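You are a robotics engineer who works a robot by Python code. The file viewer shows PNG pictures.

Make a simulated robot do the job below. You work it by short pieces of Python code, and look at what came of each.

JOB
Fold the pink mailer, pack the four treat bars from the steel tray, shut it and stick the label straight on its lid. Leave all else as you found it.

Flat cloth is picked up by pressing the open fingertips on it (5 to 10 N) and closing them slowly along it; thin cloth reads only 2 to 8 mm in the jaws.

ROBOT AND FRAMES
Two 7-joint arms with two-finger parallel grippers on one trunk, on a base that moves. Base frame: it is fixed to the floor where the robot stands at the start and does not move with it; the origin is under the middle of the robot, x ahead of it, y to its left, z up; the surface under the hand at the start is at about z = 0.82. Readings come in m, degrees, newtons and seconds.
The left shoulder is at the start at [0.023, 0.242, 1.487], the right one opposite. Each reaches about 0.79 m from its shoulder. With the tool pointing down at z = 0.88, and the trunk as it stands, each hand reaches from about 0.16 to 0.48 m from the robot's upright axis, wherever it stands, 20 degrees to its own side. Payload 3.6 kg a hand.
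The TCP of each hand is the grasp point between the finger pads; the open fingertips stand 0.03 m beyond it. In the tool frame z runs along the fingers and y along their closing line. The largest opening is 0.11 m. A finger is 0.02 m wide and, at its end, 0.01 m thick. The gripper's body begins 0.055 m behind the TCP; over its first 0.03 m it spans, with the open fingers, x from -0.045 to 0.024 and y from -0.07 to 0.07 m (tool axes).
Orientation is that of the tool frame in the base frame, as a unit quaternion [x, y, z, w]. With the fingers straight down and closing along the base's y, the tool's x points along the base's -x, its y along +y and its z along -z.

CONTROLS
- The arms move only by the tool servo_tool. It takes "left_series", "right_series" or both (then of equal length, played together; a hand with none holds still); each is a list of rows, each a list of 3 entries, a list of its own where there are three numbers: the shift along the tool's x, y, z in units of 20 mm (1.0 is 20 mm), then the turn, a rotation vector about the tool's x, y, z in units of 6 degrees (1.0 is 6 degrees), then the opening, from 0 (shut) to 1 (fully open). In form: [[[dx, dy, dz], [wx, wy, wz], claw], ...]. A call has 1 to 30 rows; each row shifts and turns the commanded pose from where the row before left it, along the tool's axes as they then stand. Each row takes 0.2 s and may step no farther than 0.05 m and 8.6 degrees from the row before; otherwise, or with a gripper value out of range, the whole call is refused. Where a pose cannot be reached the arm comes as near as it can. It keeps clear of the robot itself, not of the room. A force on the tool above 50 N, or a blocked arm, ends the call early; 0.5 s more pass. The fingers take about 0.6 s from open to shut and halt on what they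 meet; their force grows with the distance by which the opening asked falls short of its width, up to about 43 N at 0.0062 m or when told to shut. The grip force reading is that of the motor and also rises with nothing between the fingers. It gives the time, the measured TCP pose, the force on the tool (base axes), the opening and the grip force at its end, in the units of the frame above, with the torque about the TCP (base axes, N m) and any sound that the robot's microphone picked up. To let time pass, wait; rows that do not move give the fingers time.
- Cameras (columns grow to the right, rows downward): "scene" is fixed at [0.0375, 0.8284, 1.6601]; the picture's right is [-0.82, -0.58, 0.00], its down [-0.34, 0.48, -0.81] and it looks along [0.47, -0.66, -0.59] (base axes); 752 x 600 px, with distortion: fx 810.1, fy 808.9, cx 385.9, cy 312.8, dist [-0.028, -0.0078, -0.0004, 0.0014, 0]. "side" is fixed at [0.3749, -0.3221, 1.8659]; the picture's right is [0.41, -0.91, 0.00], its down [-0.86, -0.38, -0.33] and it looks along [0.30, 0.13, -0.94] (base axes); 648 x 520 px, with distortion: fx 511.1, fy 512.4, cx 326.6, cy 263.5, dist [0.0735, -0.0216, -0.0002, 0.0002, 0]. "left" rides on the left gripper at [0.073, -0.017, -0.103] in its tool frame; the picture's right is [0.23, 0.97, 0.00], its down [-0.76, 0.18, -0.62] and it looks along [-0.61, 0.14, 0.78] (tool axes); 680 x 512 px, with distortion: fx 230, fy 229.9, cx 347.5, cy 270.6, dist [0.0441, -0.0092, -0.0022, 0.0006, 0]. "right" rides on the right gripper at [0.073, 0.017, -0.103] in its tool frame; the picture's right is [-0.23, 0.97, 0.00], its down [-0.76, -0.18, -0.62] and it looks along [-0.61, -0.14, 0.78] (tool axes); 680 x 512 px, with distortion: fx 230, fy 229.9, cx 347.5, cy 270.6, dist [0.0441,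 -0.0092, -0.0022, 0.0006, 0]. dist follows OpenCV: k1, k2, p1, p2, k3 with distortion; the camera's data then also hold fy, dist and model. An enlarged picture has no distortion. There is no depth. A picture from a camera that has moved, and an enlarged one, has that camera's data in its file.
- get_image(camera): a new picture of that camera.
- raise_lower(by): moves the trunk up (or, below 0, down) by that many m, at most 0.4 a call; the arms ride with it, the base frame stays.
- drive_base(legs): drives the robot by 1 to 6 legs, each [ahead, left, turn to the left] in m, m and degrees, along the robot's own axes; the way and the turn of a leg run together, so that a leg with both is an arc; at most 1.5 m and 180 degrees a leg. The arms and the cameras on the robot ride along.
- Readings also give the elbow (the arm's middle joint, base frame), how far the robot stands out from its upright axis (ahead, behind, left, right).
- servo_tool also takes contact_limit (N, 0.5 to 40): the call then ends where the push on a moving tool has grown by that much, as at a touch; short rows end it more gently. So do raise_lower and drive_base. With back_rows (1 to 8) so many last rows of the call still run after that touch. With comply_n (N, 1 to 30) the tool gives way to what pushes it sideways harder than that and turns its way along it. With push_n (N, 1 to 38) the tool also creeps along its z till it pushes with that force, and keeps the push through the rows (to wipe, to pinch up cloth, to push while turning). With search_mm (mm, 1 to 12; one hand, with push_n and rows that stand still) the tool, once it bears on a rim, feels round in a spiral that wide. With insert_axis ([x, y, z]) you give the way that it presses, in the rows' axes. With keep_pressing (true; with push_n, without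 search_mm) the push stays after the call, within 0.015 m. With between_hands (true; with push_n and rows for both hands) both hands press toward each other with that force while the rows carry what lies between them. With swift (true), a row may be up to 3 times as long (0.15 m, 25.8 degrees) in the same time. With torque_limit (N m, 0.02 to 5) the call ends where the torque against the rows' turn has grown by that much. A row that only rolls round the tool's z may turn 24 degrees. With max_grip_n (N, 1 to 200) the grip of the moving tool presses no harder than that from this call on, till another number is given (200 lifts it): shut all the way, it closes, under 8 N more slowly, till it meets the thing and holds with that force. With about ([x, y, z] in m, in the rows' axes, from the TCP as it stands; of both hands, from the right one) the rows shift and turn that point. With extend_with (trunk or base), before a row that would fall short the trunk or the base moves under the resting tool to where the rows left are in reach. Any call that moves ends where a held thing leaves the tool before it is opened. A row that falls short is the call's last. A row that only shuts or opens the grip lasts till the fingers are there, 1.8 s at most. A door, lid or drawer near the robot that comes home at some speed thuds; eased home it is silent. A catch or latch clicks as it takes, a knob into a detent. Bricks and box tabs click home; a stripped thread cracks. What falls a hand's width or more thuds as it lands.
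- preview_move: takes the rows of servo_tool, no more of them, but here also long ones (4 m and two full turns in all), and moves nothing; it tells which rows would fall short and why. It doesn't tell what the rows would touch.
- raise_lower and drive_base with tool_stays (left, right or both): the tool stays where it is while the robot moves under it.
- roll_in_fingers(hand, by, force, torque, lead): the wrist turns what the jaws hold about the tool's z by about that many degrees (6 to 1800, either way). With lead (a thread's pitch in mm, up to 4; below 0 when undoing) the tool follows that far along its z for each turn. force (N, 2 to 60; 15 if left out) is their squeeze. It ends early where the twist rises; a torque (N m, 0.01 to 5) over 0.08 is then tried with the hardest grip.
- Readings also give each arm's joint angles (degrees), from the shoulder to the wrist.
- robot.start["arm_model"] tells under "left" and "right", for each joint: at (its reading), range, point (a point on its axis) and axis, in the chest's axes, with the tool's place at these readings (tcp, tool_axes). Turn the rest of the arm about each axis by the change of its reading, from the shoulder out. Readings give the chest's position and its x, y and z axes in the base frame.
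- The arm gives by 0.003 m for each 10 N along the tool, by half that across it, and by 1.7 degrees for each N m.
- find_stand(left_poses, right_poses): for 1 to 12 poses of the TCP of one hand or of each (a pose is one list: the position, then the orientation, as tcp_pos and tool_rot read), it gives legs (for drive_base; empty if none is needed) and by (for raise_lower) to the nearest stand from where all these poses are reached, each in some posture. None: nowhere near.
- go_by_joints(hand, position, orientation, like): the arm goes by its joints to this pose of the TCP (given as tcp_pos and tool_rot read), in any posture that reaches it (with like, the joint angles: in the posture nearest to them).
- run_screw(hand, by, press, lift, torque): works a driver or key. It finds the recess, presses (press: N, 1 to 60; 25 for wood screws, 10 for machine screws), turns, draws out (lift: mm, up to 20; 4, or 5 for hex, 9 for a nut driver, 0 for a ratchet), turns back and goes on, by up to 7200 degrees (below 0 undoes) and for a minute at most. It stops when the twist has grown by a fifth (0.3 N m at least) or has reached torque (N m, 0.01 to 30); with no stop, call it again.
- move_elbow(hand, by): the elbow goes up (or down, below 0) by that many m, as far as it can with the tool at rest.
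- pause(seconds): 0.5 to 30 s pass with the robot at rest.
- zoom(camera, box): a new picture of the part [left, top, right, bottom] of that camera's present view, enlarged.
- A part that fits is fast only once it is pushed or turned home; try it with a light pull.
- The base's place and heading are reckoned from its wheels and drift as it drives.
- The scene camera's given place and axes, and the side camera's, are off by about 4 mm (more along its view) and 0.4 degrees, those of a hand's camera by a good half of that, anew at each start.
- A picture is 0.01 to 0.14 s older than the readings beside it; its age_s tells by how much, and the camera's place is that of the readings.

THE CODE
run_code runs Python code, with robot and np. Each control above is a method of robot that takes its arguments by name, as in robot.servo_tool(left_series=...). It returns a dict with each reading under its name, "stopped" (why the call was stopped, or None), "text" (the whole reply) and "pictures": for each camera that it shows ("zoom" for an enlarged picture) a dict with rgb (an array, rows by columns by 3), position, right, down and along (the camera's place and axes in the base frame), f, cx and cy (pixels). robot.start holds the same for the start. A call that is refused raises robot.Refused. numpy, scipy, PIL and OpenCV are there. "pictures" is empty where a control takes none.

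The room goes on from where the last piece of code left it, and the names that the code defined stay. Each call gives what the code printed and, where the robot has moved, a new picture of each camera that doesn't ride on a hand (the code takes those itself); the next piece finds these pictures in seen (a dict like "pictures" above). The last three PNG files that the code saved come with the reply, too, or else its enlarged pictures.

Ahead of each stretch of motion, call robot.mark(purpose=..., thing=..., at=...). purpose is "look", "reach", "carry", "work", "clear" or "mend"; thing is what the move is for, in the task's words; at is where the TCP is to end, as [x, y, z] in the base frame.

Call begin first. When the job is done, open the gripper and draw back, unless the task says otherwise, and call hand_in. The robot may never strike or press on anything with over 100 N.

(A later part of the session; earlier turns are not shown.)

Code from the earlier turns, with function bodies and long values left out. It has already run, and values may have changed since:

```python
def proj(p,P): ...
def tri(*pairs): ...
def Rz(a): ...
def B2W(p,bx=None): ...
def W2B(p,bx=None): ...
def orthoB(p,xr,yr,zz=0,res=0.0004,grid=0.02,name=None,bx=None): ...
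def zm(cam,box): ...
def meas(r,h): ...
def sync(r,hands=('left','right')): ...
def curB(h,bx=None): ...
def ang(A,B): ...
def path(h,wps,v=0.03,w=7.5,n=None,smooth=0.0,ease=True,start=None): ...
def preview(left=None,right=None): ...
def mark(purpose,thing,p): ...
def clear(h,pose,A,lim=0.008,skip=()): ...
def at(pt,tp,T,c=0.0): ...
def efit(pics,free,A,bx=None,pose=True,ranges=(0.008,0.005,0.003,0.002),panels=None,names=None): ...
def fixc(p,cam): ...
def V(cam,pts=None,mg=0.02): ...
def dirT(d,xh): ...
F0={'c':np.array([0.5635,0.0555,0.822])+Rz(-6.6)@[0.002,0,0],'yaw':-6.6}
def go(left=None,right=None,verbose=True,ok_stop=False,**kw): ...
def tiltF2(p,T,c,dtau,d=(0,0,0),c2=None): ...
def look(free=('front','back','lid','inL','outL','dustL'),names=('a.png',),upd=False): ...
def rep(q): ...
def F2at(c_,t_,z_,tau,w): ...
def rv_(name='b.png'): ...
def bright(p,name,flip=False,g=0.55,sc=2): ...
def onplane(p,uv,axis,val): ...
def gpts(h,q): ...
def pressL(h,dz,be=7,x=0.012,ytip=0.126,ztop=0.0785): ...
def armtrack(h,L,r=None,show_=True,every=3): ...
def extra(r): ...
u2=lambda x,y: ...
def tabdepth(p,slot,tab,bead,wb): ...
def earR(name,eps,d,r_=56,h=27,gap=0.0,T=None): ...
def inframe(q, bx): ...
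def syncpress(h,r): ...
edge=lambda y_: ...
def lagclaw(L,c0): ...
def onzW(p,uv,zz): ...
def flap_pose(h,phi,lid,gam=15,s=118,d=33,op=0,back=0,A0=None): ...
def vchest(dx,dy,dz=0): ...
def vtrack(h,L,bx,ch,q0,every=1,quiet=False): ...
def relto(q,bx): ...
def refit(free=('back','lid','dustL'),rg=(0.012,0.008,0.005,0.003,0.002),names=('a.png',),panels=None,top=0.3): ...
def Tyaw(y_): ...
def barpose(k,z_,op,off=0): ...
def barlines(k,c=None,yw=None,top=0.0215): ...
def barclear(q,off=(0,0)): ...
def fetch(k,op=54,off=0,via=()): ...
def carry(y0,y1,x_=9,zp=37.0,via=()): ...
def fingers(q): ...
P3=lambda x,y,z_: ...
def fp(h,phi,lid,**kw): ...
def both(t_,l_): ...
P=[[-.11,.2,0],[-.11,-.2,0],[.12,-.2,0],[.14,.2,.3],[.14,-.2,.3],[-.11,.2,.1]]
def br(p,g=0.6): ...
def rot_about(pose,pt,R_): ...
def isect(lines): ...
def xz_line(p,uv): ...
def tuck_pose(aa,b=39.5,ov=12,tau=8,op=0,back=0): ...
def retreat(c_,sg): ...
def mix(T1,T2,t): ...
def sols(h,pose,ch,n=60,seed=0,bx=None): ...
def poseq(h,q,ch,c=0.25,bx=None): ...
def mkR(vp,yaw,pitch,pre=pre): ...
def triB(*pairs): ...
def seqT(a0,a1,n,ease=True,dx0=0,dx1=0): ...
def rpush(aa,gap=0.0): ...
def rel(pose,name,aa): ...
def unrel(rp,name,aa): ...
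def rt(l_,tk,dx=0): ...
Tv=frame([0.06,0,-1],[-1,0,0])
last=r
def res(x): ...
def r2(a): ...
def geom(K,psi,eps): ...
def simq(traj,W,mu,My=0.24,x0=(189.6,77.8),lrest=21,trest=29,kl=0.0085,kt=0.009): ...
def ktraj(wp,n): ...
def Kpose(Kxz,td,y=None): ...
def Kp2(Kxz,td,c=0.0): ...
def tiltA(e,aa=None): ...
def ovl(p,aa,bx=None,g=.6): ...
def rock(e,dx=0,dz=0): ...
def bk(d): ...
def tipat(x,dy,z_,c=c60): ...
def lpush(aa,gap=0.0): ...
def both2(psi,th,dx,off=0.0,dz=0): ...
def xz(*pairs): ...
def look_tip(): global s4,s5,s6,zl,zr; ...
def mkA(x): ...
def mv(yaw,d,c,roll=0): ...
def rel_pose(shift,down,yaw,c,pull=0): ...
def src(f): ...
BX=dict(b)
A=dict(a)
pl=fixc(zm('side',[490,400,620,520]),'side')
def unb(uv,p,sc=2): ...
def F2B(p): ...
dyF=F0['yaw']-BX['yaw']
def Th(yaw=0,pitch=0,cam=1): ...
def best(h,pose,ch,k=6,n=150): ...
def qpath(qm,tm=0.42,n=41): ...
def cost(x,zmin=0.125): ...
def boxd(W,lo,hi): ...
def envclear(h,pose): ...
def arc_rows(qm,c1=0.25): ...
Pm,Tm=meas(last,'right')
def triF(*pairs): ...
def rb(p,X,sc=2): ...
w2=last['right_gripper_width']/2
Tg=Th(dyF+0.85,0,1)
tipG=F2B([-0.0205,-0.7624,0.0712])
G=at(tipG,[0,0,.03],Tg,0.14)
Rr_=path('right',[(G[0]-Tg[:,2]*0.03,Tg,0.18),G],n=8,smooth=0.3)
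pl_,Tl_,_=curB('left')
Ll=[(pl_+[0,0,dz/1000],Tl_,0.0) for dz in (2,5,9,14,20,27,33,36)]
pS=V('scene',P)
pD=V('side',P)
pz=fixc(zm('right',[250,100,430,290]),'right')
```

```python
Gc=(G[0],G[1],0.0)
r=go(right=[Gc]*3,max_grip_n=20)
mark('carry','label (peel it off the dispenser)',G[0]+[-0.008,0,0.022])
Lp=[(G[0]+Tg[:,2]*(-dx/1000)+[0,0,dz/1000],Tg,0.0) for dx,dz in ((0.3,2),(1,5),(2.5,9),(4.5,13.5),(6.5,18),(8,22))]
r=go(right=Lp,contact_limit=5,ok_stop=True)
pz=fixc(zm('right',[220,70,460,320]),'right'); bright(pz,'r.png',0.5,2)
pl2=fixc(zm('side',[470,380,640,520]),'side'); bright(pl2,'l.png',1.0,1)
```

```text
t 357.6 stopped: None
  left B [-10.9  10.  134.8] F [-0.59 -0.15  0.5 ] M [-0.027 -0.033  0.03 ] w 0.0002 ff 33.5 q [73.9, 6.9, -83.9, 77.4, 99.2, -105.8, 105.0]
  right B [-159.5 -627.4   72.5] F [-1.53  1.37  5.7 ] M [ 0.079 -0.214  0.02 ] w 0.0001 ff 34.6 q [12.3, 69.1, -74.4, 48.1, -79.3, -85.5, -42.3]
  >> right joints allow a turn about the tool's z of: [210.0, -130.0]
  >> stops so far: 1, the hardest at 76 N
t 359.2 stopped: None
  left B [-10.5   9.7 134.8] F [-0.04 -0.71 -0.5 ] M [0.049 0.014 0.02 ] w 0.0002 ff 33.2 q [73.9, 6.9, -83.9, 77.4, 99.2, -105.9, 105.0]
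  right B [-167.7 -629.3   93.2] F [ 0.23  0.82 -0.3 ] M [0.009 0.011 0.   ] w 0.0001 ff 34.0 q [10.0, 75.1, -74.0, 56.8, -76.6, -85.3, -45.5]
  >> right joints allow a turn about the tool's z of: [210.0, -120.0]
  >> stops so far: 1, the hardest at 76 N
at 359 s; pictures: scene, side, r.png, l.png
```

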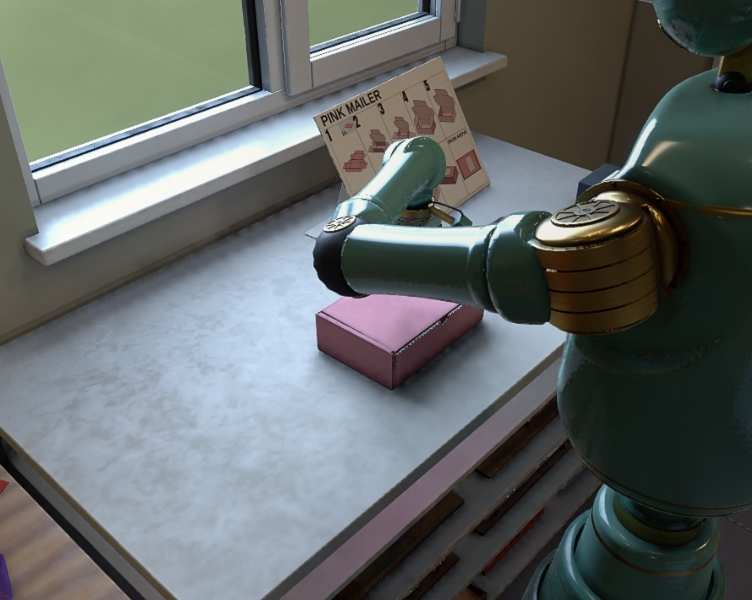

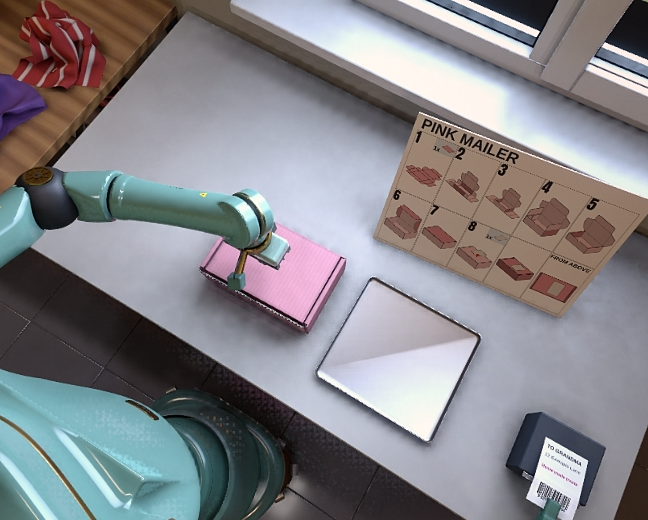

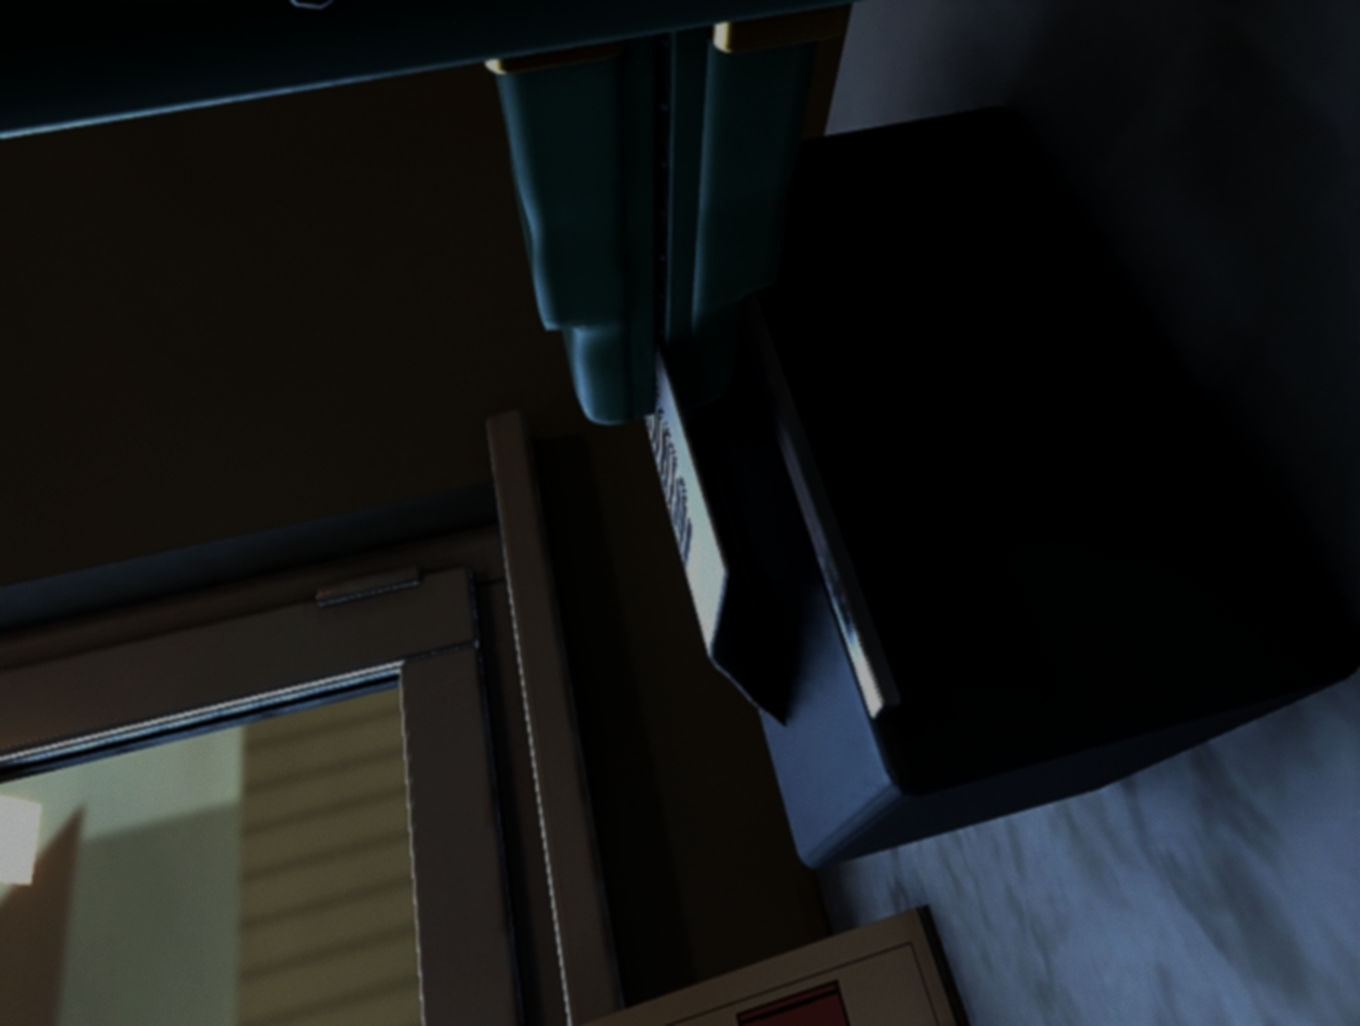

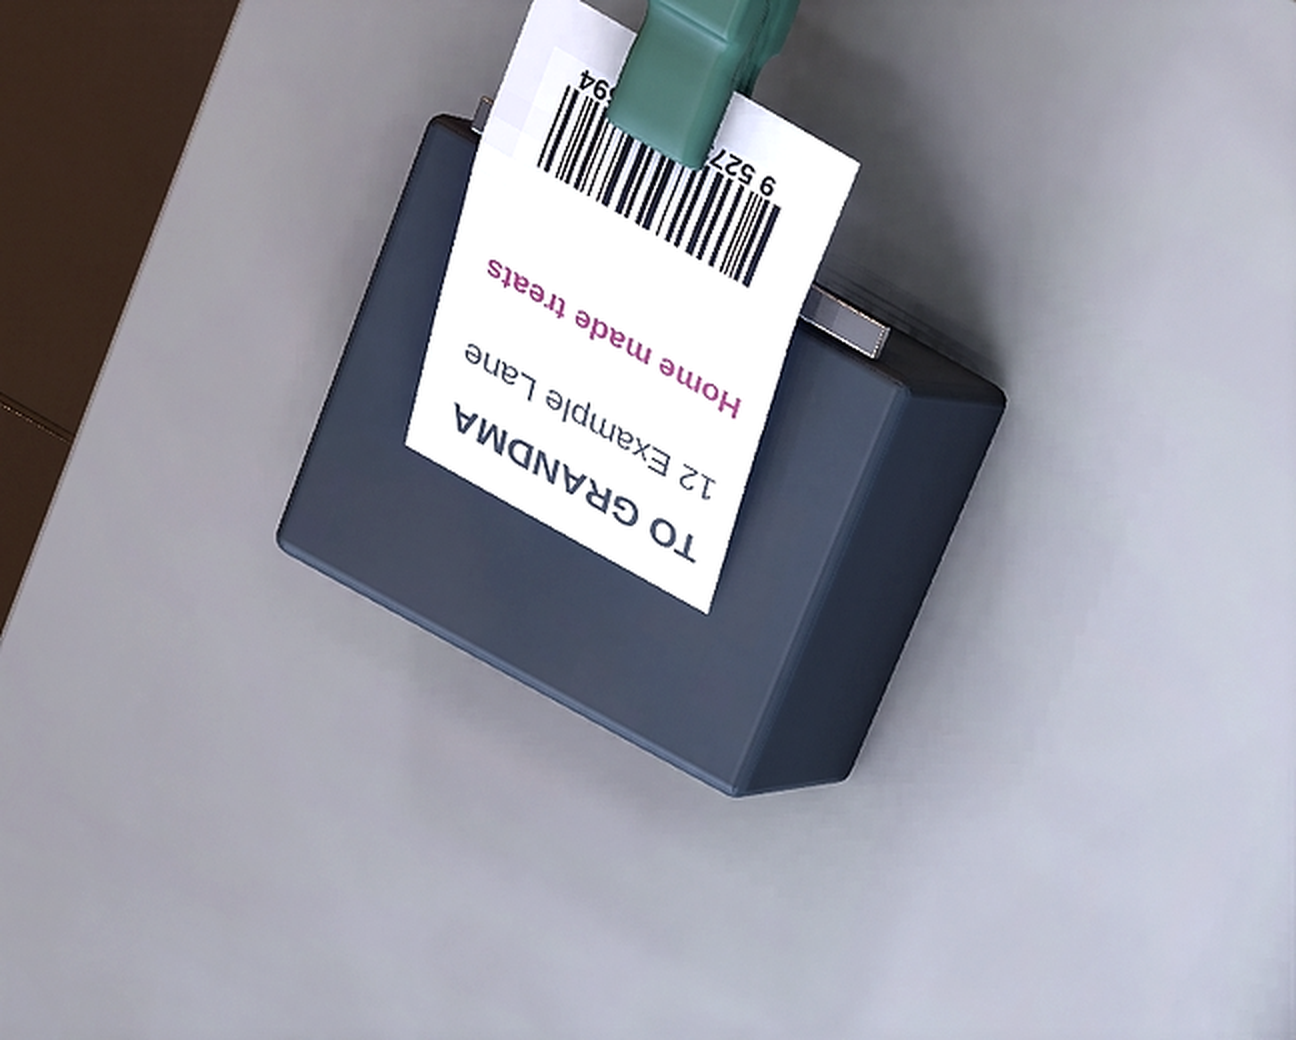

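```python
pr,Tr,_=curB('right')
Tc=Th(0,0,1)
MID=(np.array([-0.095,-0.25,0.180]),Tc,0.0)
Rr_=path('right',[(pr+[-0.004,0.005,0.07],Tg,0.0),(np.array([-0.15,-0.53,0.180]),Tc,0.0),MID],v=0.03,smooth=1.2)
PARK=at([0.045,0.085,0.112],[0,0,.03],Tv,0.0)
Ll=path('left',[PARK],n=10)
print(len(Rr_)); 
for x in Rr_[:8]: print((x[0]*1000).round(0))
pv=preview(left=Ll,right=Rr_)
if 'every row' in pv['text']:
    mark('carry','label',[-0.069,-0.02,0.09])
    r=go(left=Ll,right=Rr_)
    Pq=[[-0.1,-0.32,0.07],[-0.1,-0.18,0.07],[0.07,-0.32,0.2],[0.07,-0.18,0.2],[-0.1,-0.25,0.2]]
    pD=V('side',Pq); pS=V('scene',Pq); pR=V('right'); pL=V('left')
    bright(pD,'d.png',1.0,1); bright(pL,'l.png',0.8,2); bright(pR,'r.png',0.6,2)
```

```text
17
[-169. -628.  107.]
[-170. -625.  135.]
[-169. -614.  155.]
[-165. -595.  168.]
[-159. -569.  173.]
[-153. -542.  177.]
[-147. -514.  179.]
[-141. -486.  180.]
every row is in reach
t 363.0 stopped: None
  left B [ 43.7  84.7 140.6] F [-0.71  0.14  0.  ] M [0.035 0.063 0.01 ] w 0.0002 ff 33.0 q [74.5, 14.5, -80.0, 72.9, 99.9, -104.7, 91.8]
  right B [ -91.6 -249.3  179.3] F [ 0.18 -0.89 -0.2 ] M [-0.002  0.02   0.   ] w 0.0001 ff 34.6 q [18.9, 64.6, -69.5, 127.2, -41.0, -79.3, -136.7]
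  >> left joints allow a turn about the tool's z of: [260.0, -80.0]
  >> right joints allow a turn about the tool's z of: [360.0, -40.0]
  >> stops so far: 1, the hardest at 76 N
at 363 s; pictures: scene, side, d.png, l.png, r.png
```

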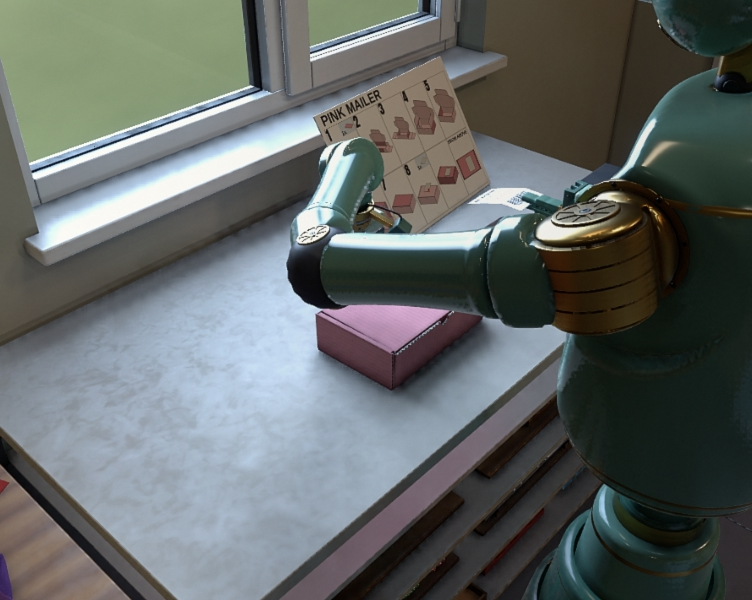

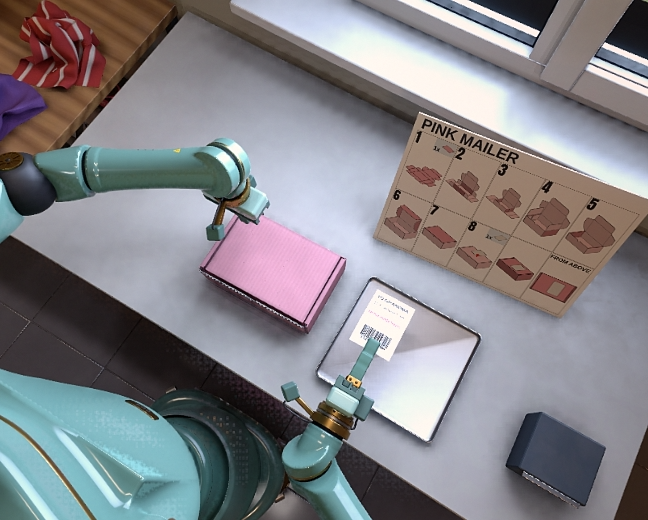

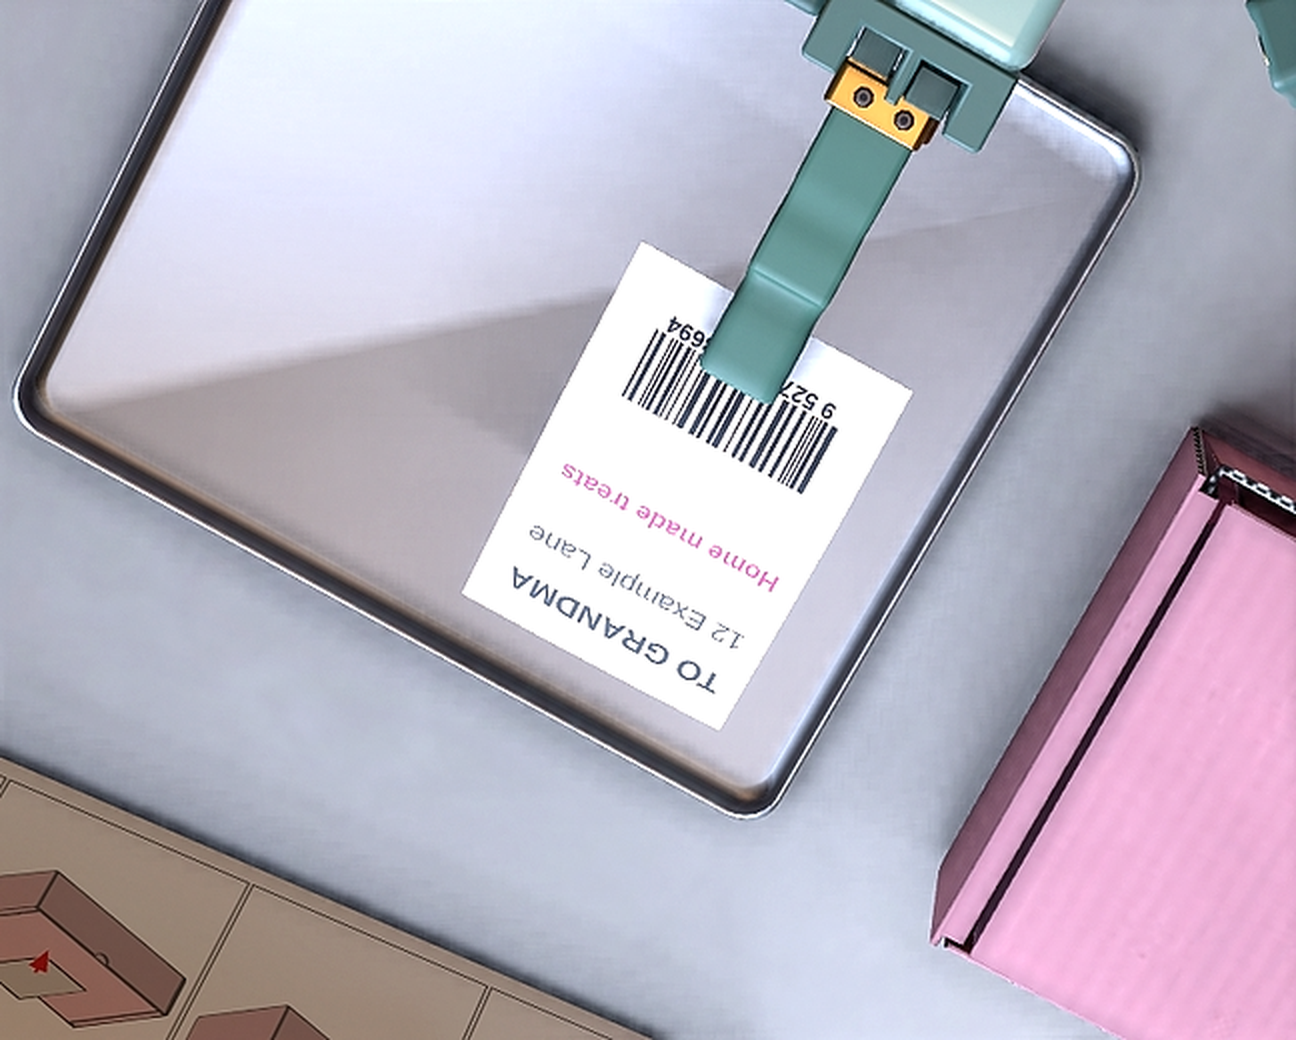

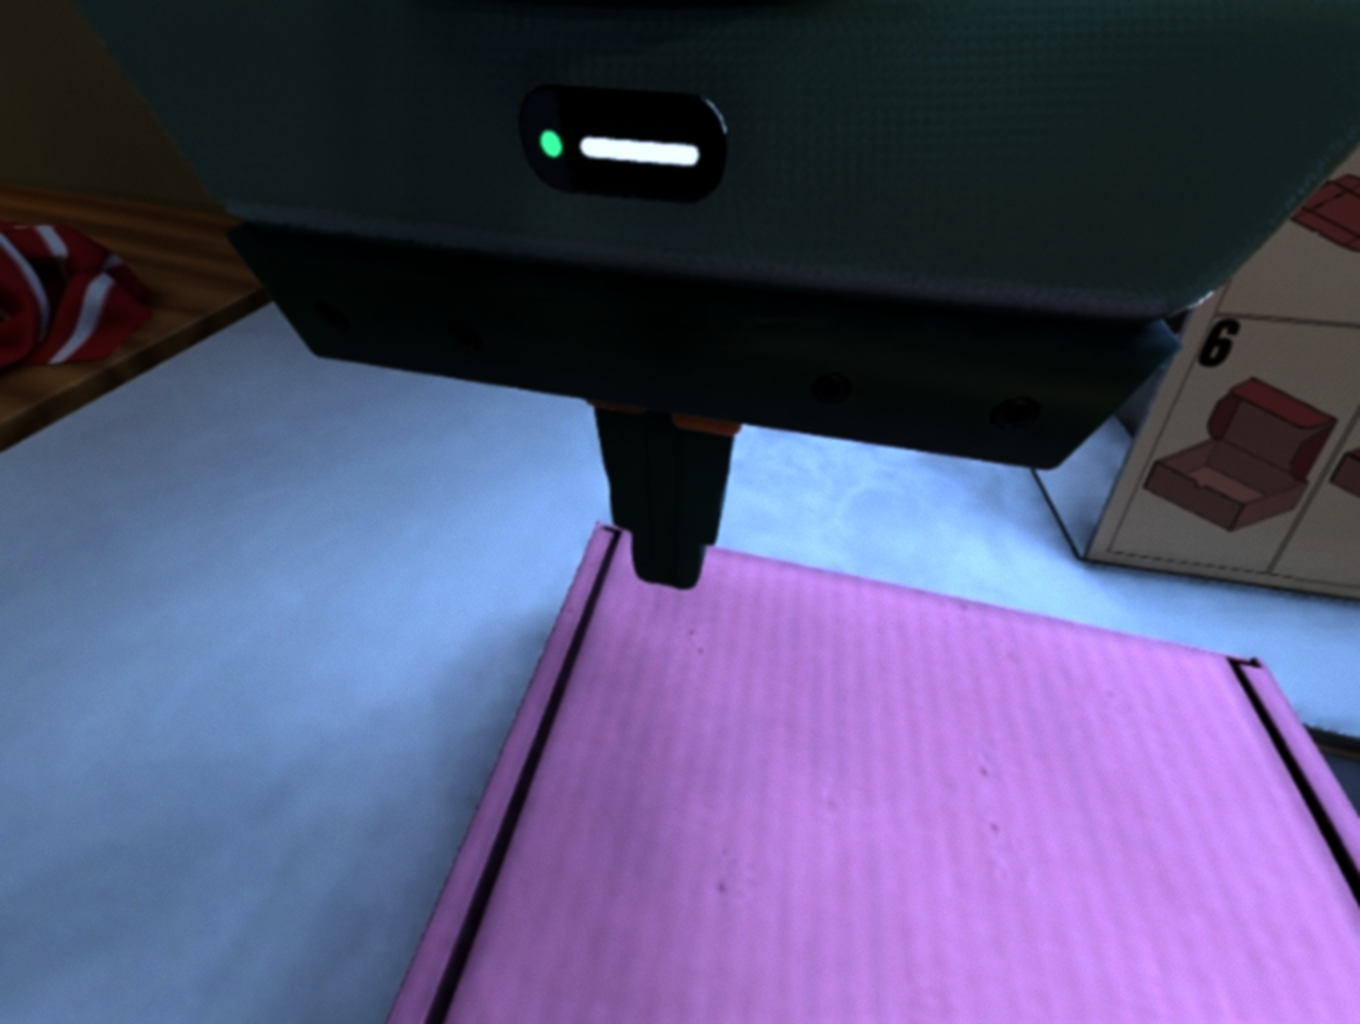

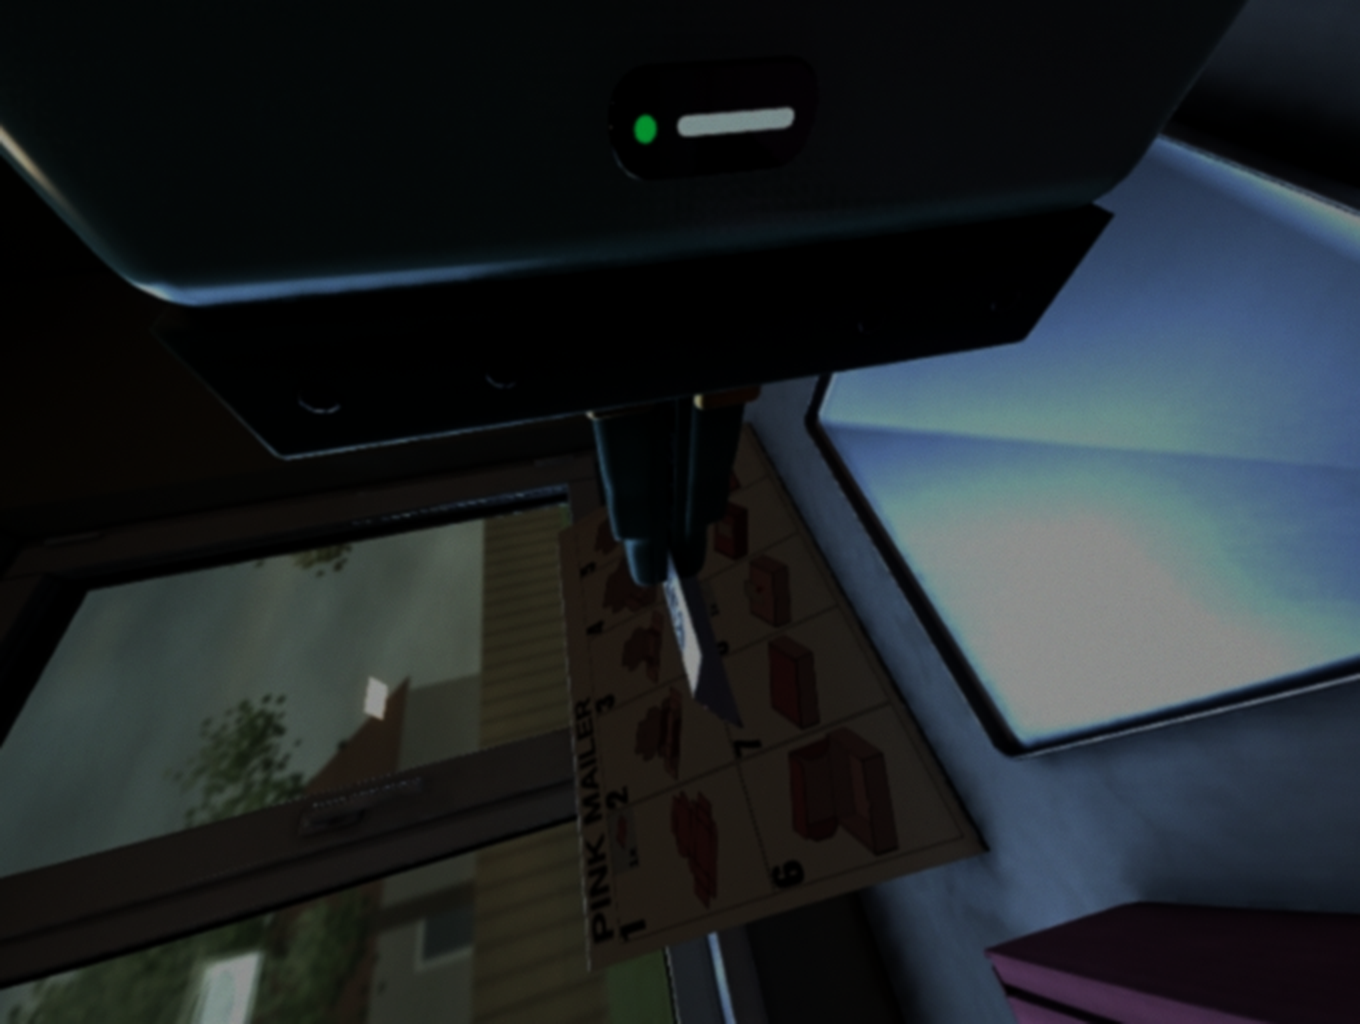

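```python
pz=fixc(zm('right',[280,130,380,250]),'right'); bright(pz,'r.png',0.45,2)
ps2=fixc(zm('scene',[455,175,565,225]),'scene'); bright(ps2,'s.png',1.0,2)
pDl=pD
pDb=V('side',P); pSb=V('scene',P)
A['lid']=91.5; A['tuck']=92
b,a=efit([pDb,pSb,pL],['lid'],A,names=['o1.png'])
```

```text
shift [-0.6 -1.5] dyaw 0.25 {'lid': 93.9} n 210 med 1.27
at 363 s; pictures: r.png, s.png, o1.png
```

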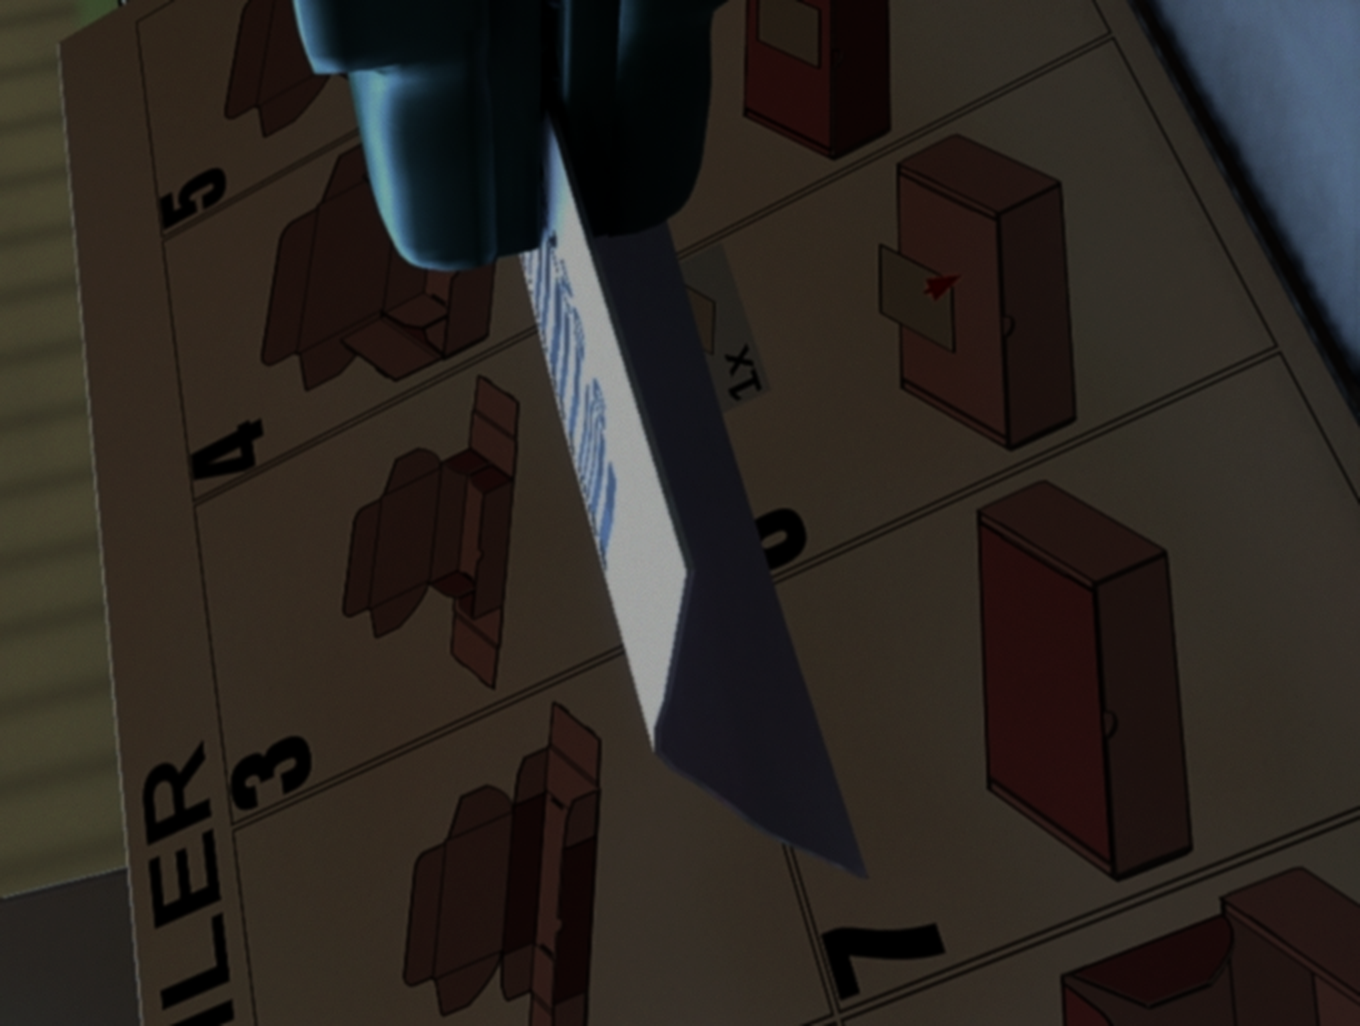

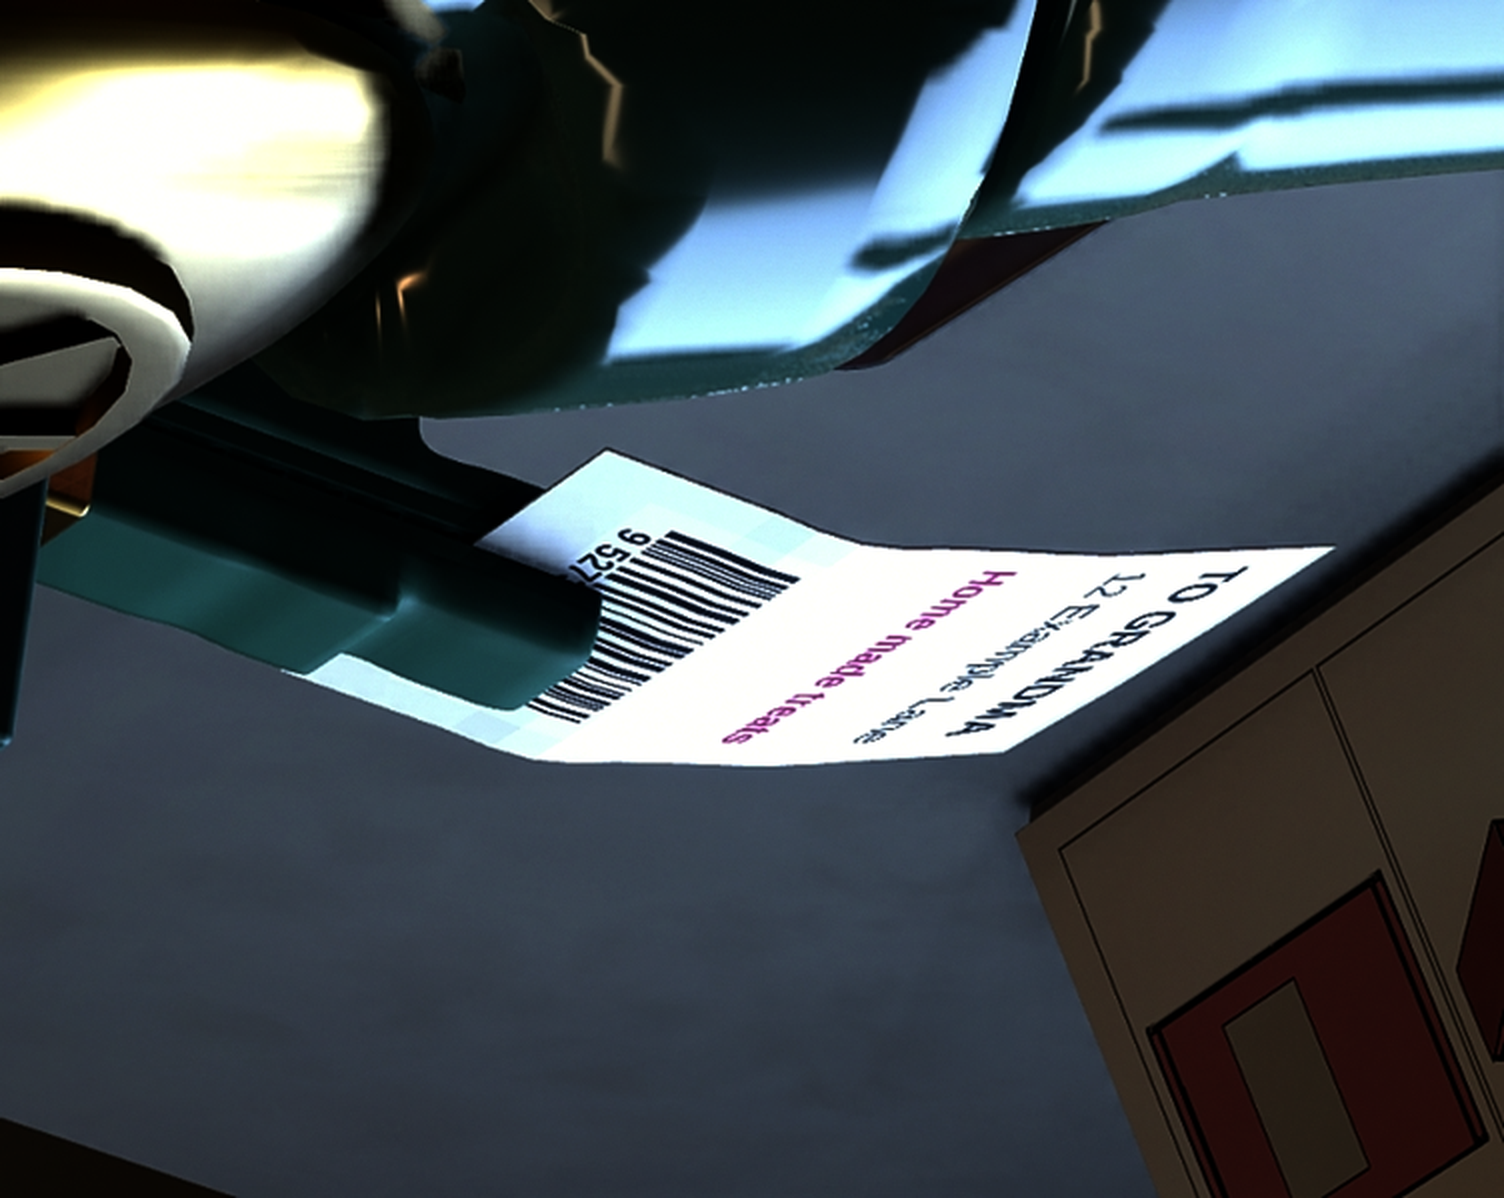

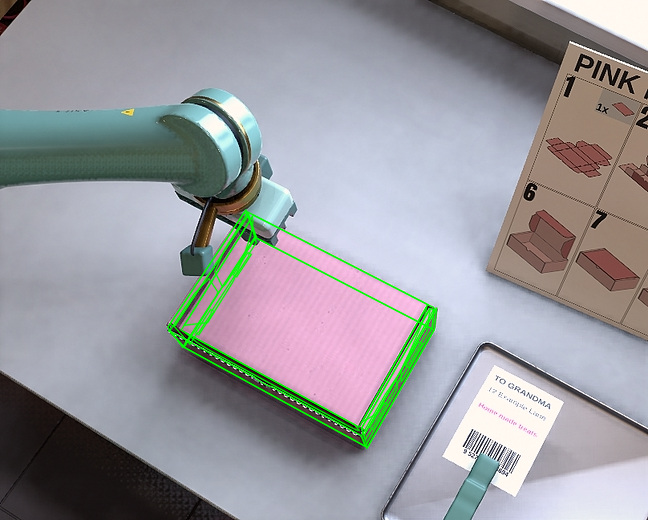

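```python
Pm,Tm=meas(last,'right')
obs={'nearL':[(pDl,(912,391)),(ps2,(606,449)),(pz,(689,571))],'nearR':[(pDl,(642,241)),(ps2,(283,672))],
     'farL':[(pDl,(721,729)),(ps2,(1337,546)),(pz,(868,880))],'farR':[(pDl,(462,594)),(ps2,(1003,751))]}
LT={}
for k,v in obs.items():
    X,e=tri(*[(p,unb(u,p)) for p,u in v]); LT[k]=(X-Pm)@Tm; print(k,(W2B(X)*1000).round(1),(np.array(e)*1000).round(1),'tool',(LT[k]*1000).round(1))
X,e=tri((ps2,unb((850,544),ps2)),(pz,unb((656,752),pz))); print('kink',((X-Pm)@Tm*1000).round(1),e)
print((Rz(BX['yaw']).T@Tm).round(4))
pDc=V('side',[[-0.09,0.135,0.075],[0.09,0.135,0.075],[-0.09,-0.135,0.075],[0.09,-0.135,0.075]],0.01)
orthoB(pDc,(-0.1,0.1),(-0.14,0.14),zz=0.074,res=0.0002,name='o1.png')
```

```text
nearL [ -80.6 -212.3  176.1] [0.8 0.7 1. ] tool [37.2 -2.9 10.7]
nearR [ -80.8 -288.9  175.7] [0. 0.] tool [-39.4  -3.7  11.1]
farL [  28.6 -212.7  150.4] [0.6 0.8 1.2] tool [ 37.7 -27.9 120.1]
farR [  28.6 -289.8  150.3] [0.6 0.6] tool [-39.3 -28.4 120.7]
kink [38.9 -1.9 45.2] [0.00037384480752249106, 0.00037384480752257384]
[[ 0.008  0.007  1.   ]
 [ 1.     0.005 -0.008]
 [-0.005  1.    -0.007]]
at 363 s; pictures: o1.png
```

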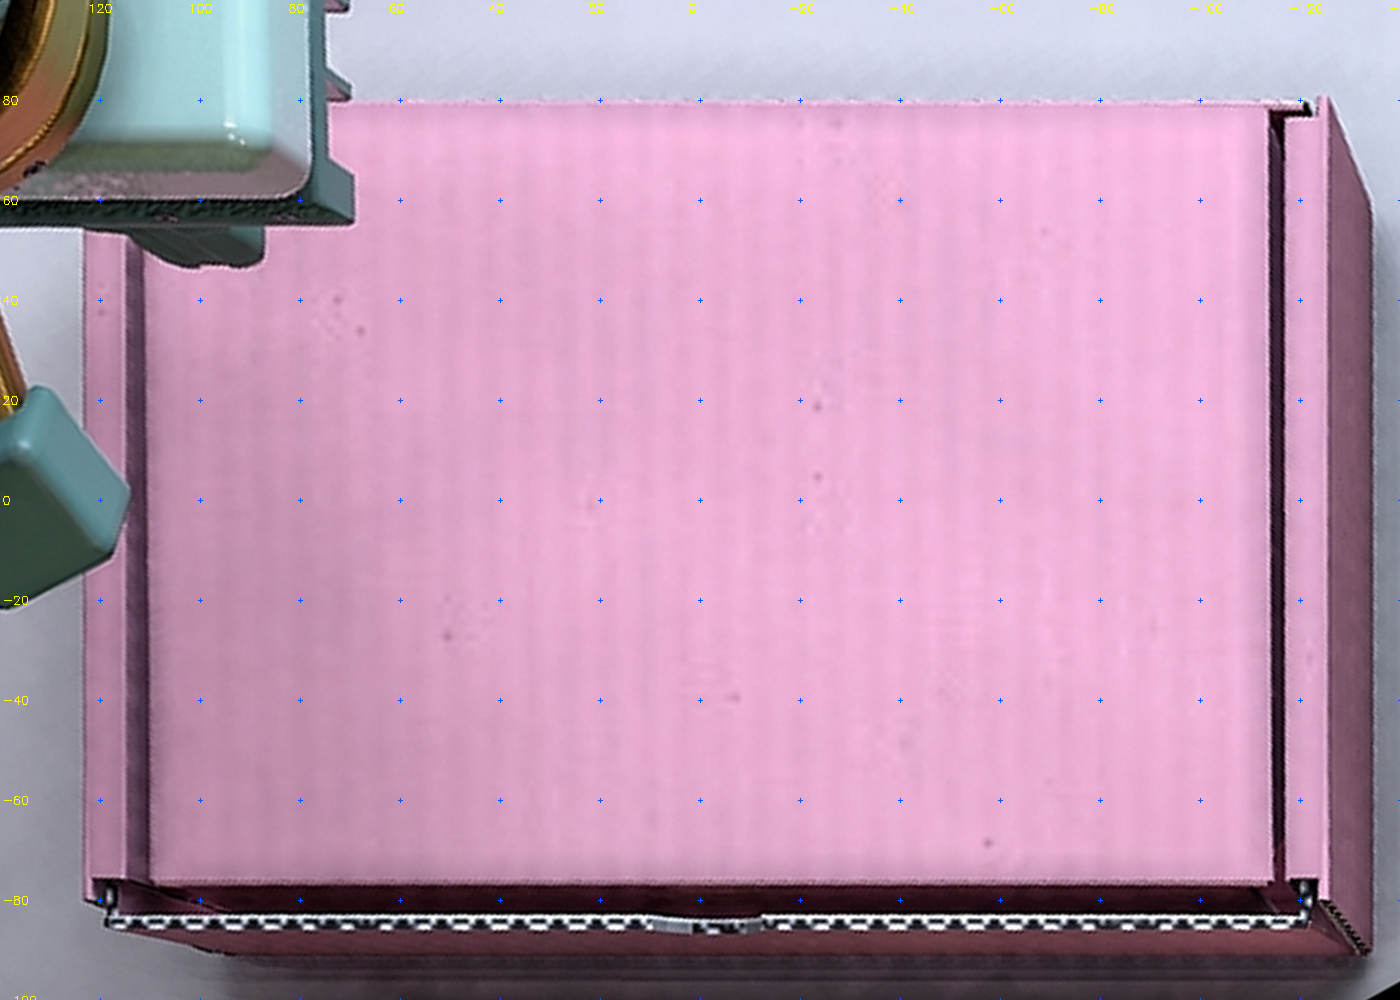

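```python
BX={'c':B2W([0.0,-0.0012,0]),'yaw':BX['yaw']+0.05}
sync(last,('right',))
YL=-0.0203; ytool=YL+0.001
T0=Th(-0.25,0,1); T15=Th(-0.25,15,1)
HOV=at([-0.0329,ytool,0.109],[0,0,.03],T0,0.0)
LAY=at([-0.0367,ytool,0.086],[0,0,.03],T15,0.0)
Rr_=path('right',[(HOV[0]+[-0.004,-0.05,0.035],T0,0.0),(HOV[0]+[0,0,0.014],T0,0.0),HOV],v=0.027,smooth=0.9)
for x in Rr_: print((x[0]*1000).round(0),clear('right',x,A,0.02))
print(clear('right',LAY,A,0.02), clear('right',(LAY[0],LAY[1],0.06),A,0.02))
pv=preview(right=Rr_+[LAY,(LAY[0]-T15[:,2]*0.04,T15,0.06)])
if 'every row' in pv['text']:
    mark('carry','label',LAY[0])
    r=go(right=Rr_)
    pDc=V('side',[[-0.09,0.135,0.075],[0.09,0.135,0.075],[-0.09,-0.135,0.075],[0.09,-0.135,0.075]],0.01)
    pL=V('left'); pR=V('right'); pS=V('scene',P)
    bright(pDc,'d.png',1.0,2); bright(pL,'l.png',0.8,2); bright(pR,'r.png',0.6,2)
```

```text
[ -90. -236.  177.] {}
[ -87. -211.  172.] {}
[ -83. -187.  167.] {}
[ -80. -162.  162.] {}
[ -76. -138.  158.] {}
[ -73. -113.  153.] {}
[-70. -89. 148.] {}
[-67. -65. 141.] {}
[-65. -41. 132.] {}
[-63. -22. 120.] {}
[-63. -19. 109.] {}
{'f+/lid': np.float64(14.5), 'f-/front': np.float64(9.5), 'f-/lid': np.float64(4.9), 'f-/tuck': np.float64(10.8)} {'f+/lid': np.float64(17.7), 'f-/front': np.float64(6.3), 'f-/lid': np.float64(1.8), 'f-/tuck': np.float64(7.5)}
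every row is in reach
t 365.5 stopped: None
  left B [ 43.9  85.8 140.5] F [-0.77  0.74  0.4 ] M [-0.001  0.01   0.02 ] w 0.0002 ff 33.3 q [74.5, 14.5, -80.0, 73.0, 99.9, -104.7, 91.8]
  right B [-63.8 -19.  107.1] F [-0.53  0.35 -0.6 ] M [-0.04  -0.004  0.   ] w 0.0001 ff 34.8 q [23.4, 19.4, -77.1, 98.5, -44.0, -86.8, -148.5]
  >> right joints allow a turn about the tool's z of: [340.0, -110.0]
  >> stops so far: 1, the hardest at 76 N
at 366 s; pictures: scene, side, d.png, l.png, r.png
```

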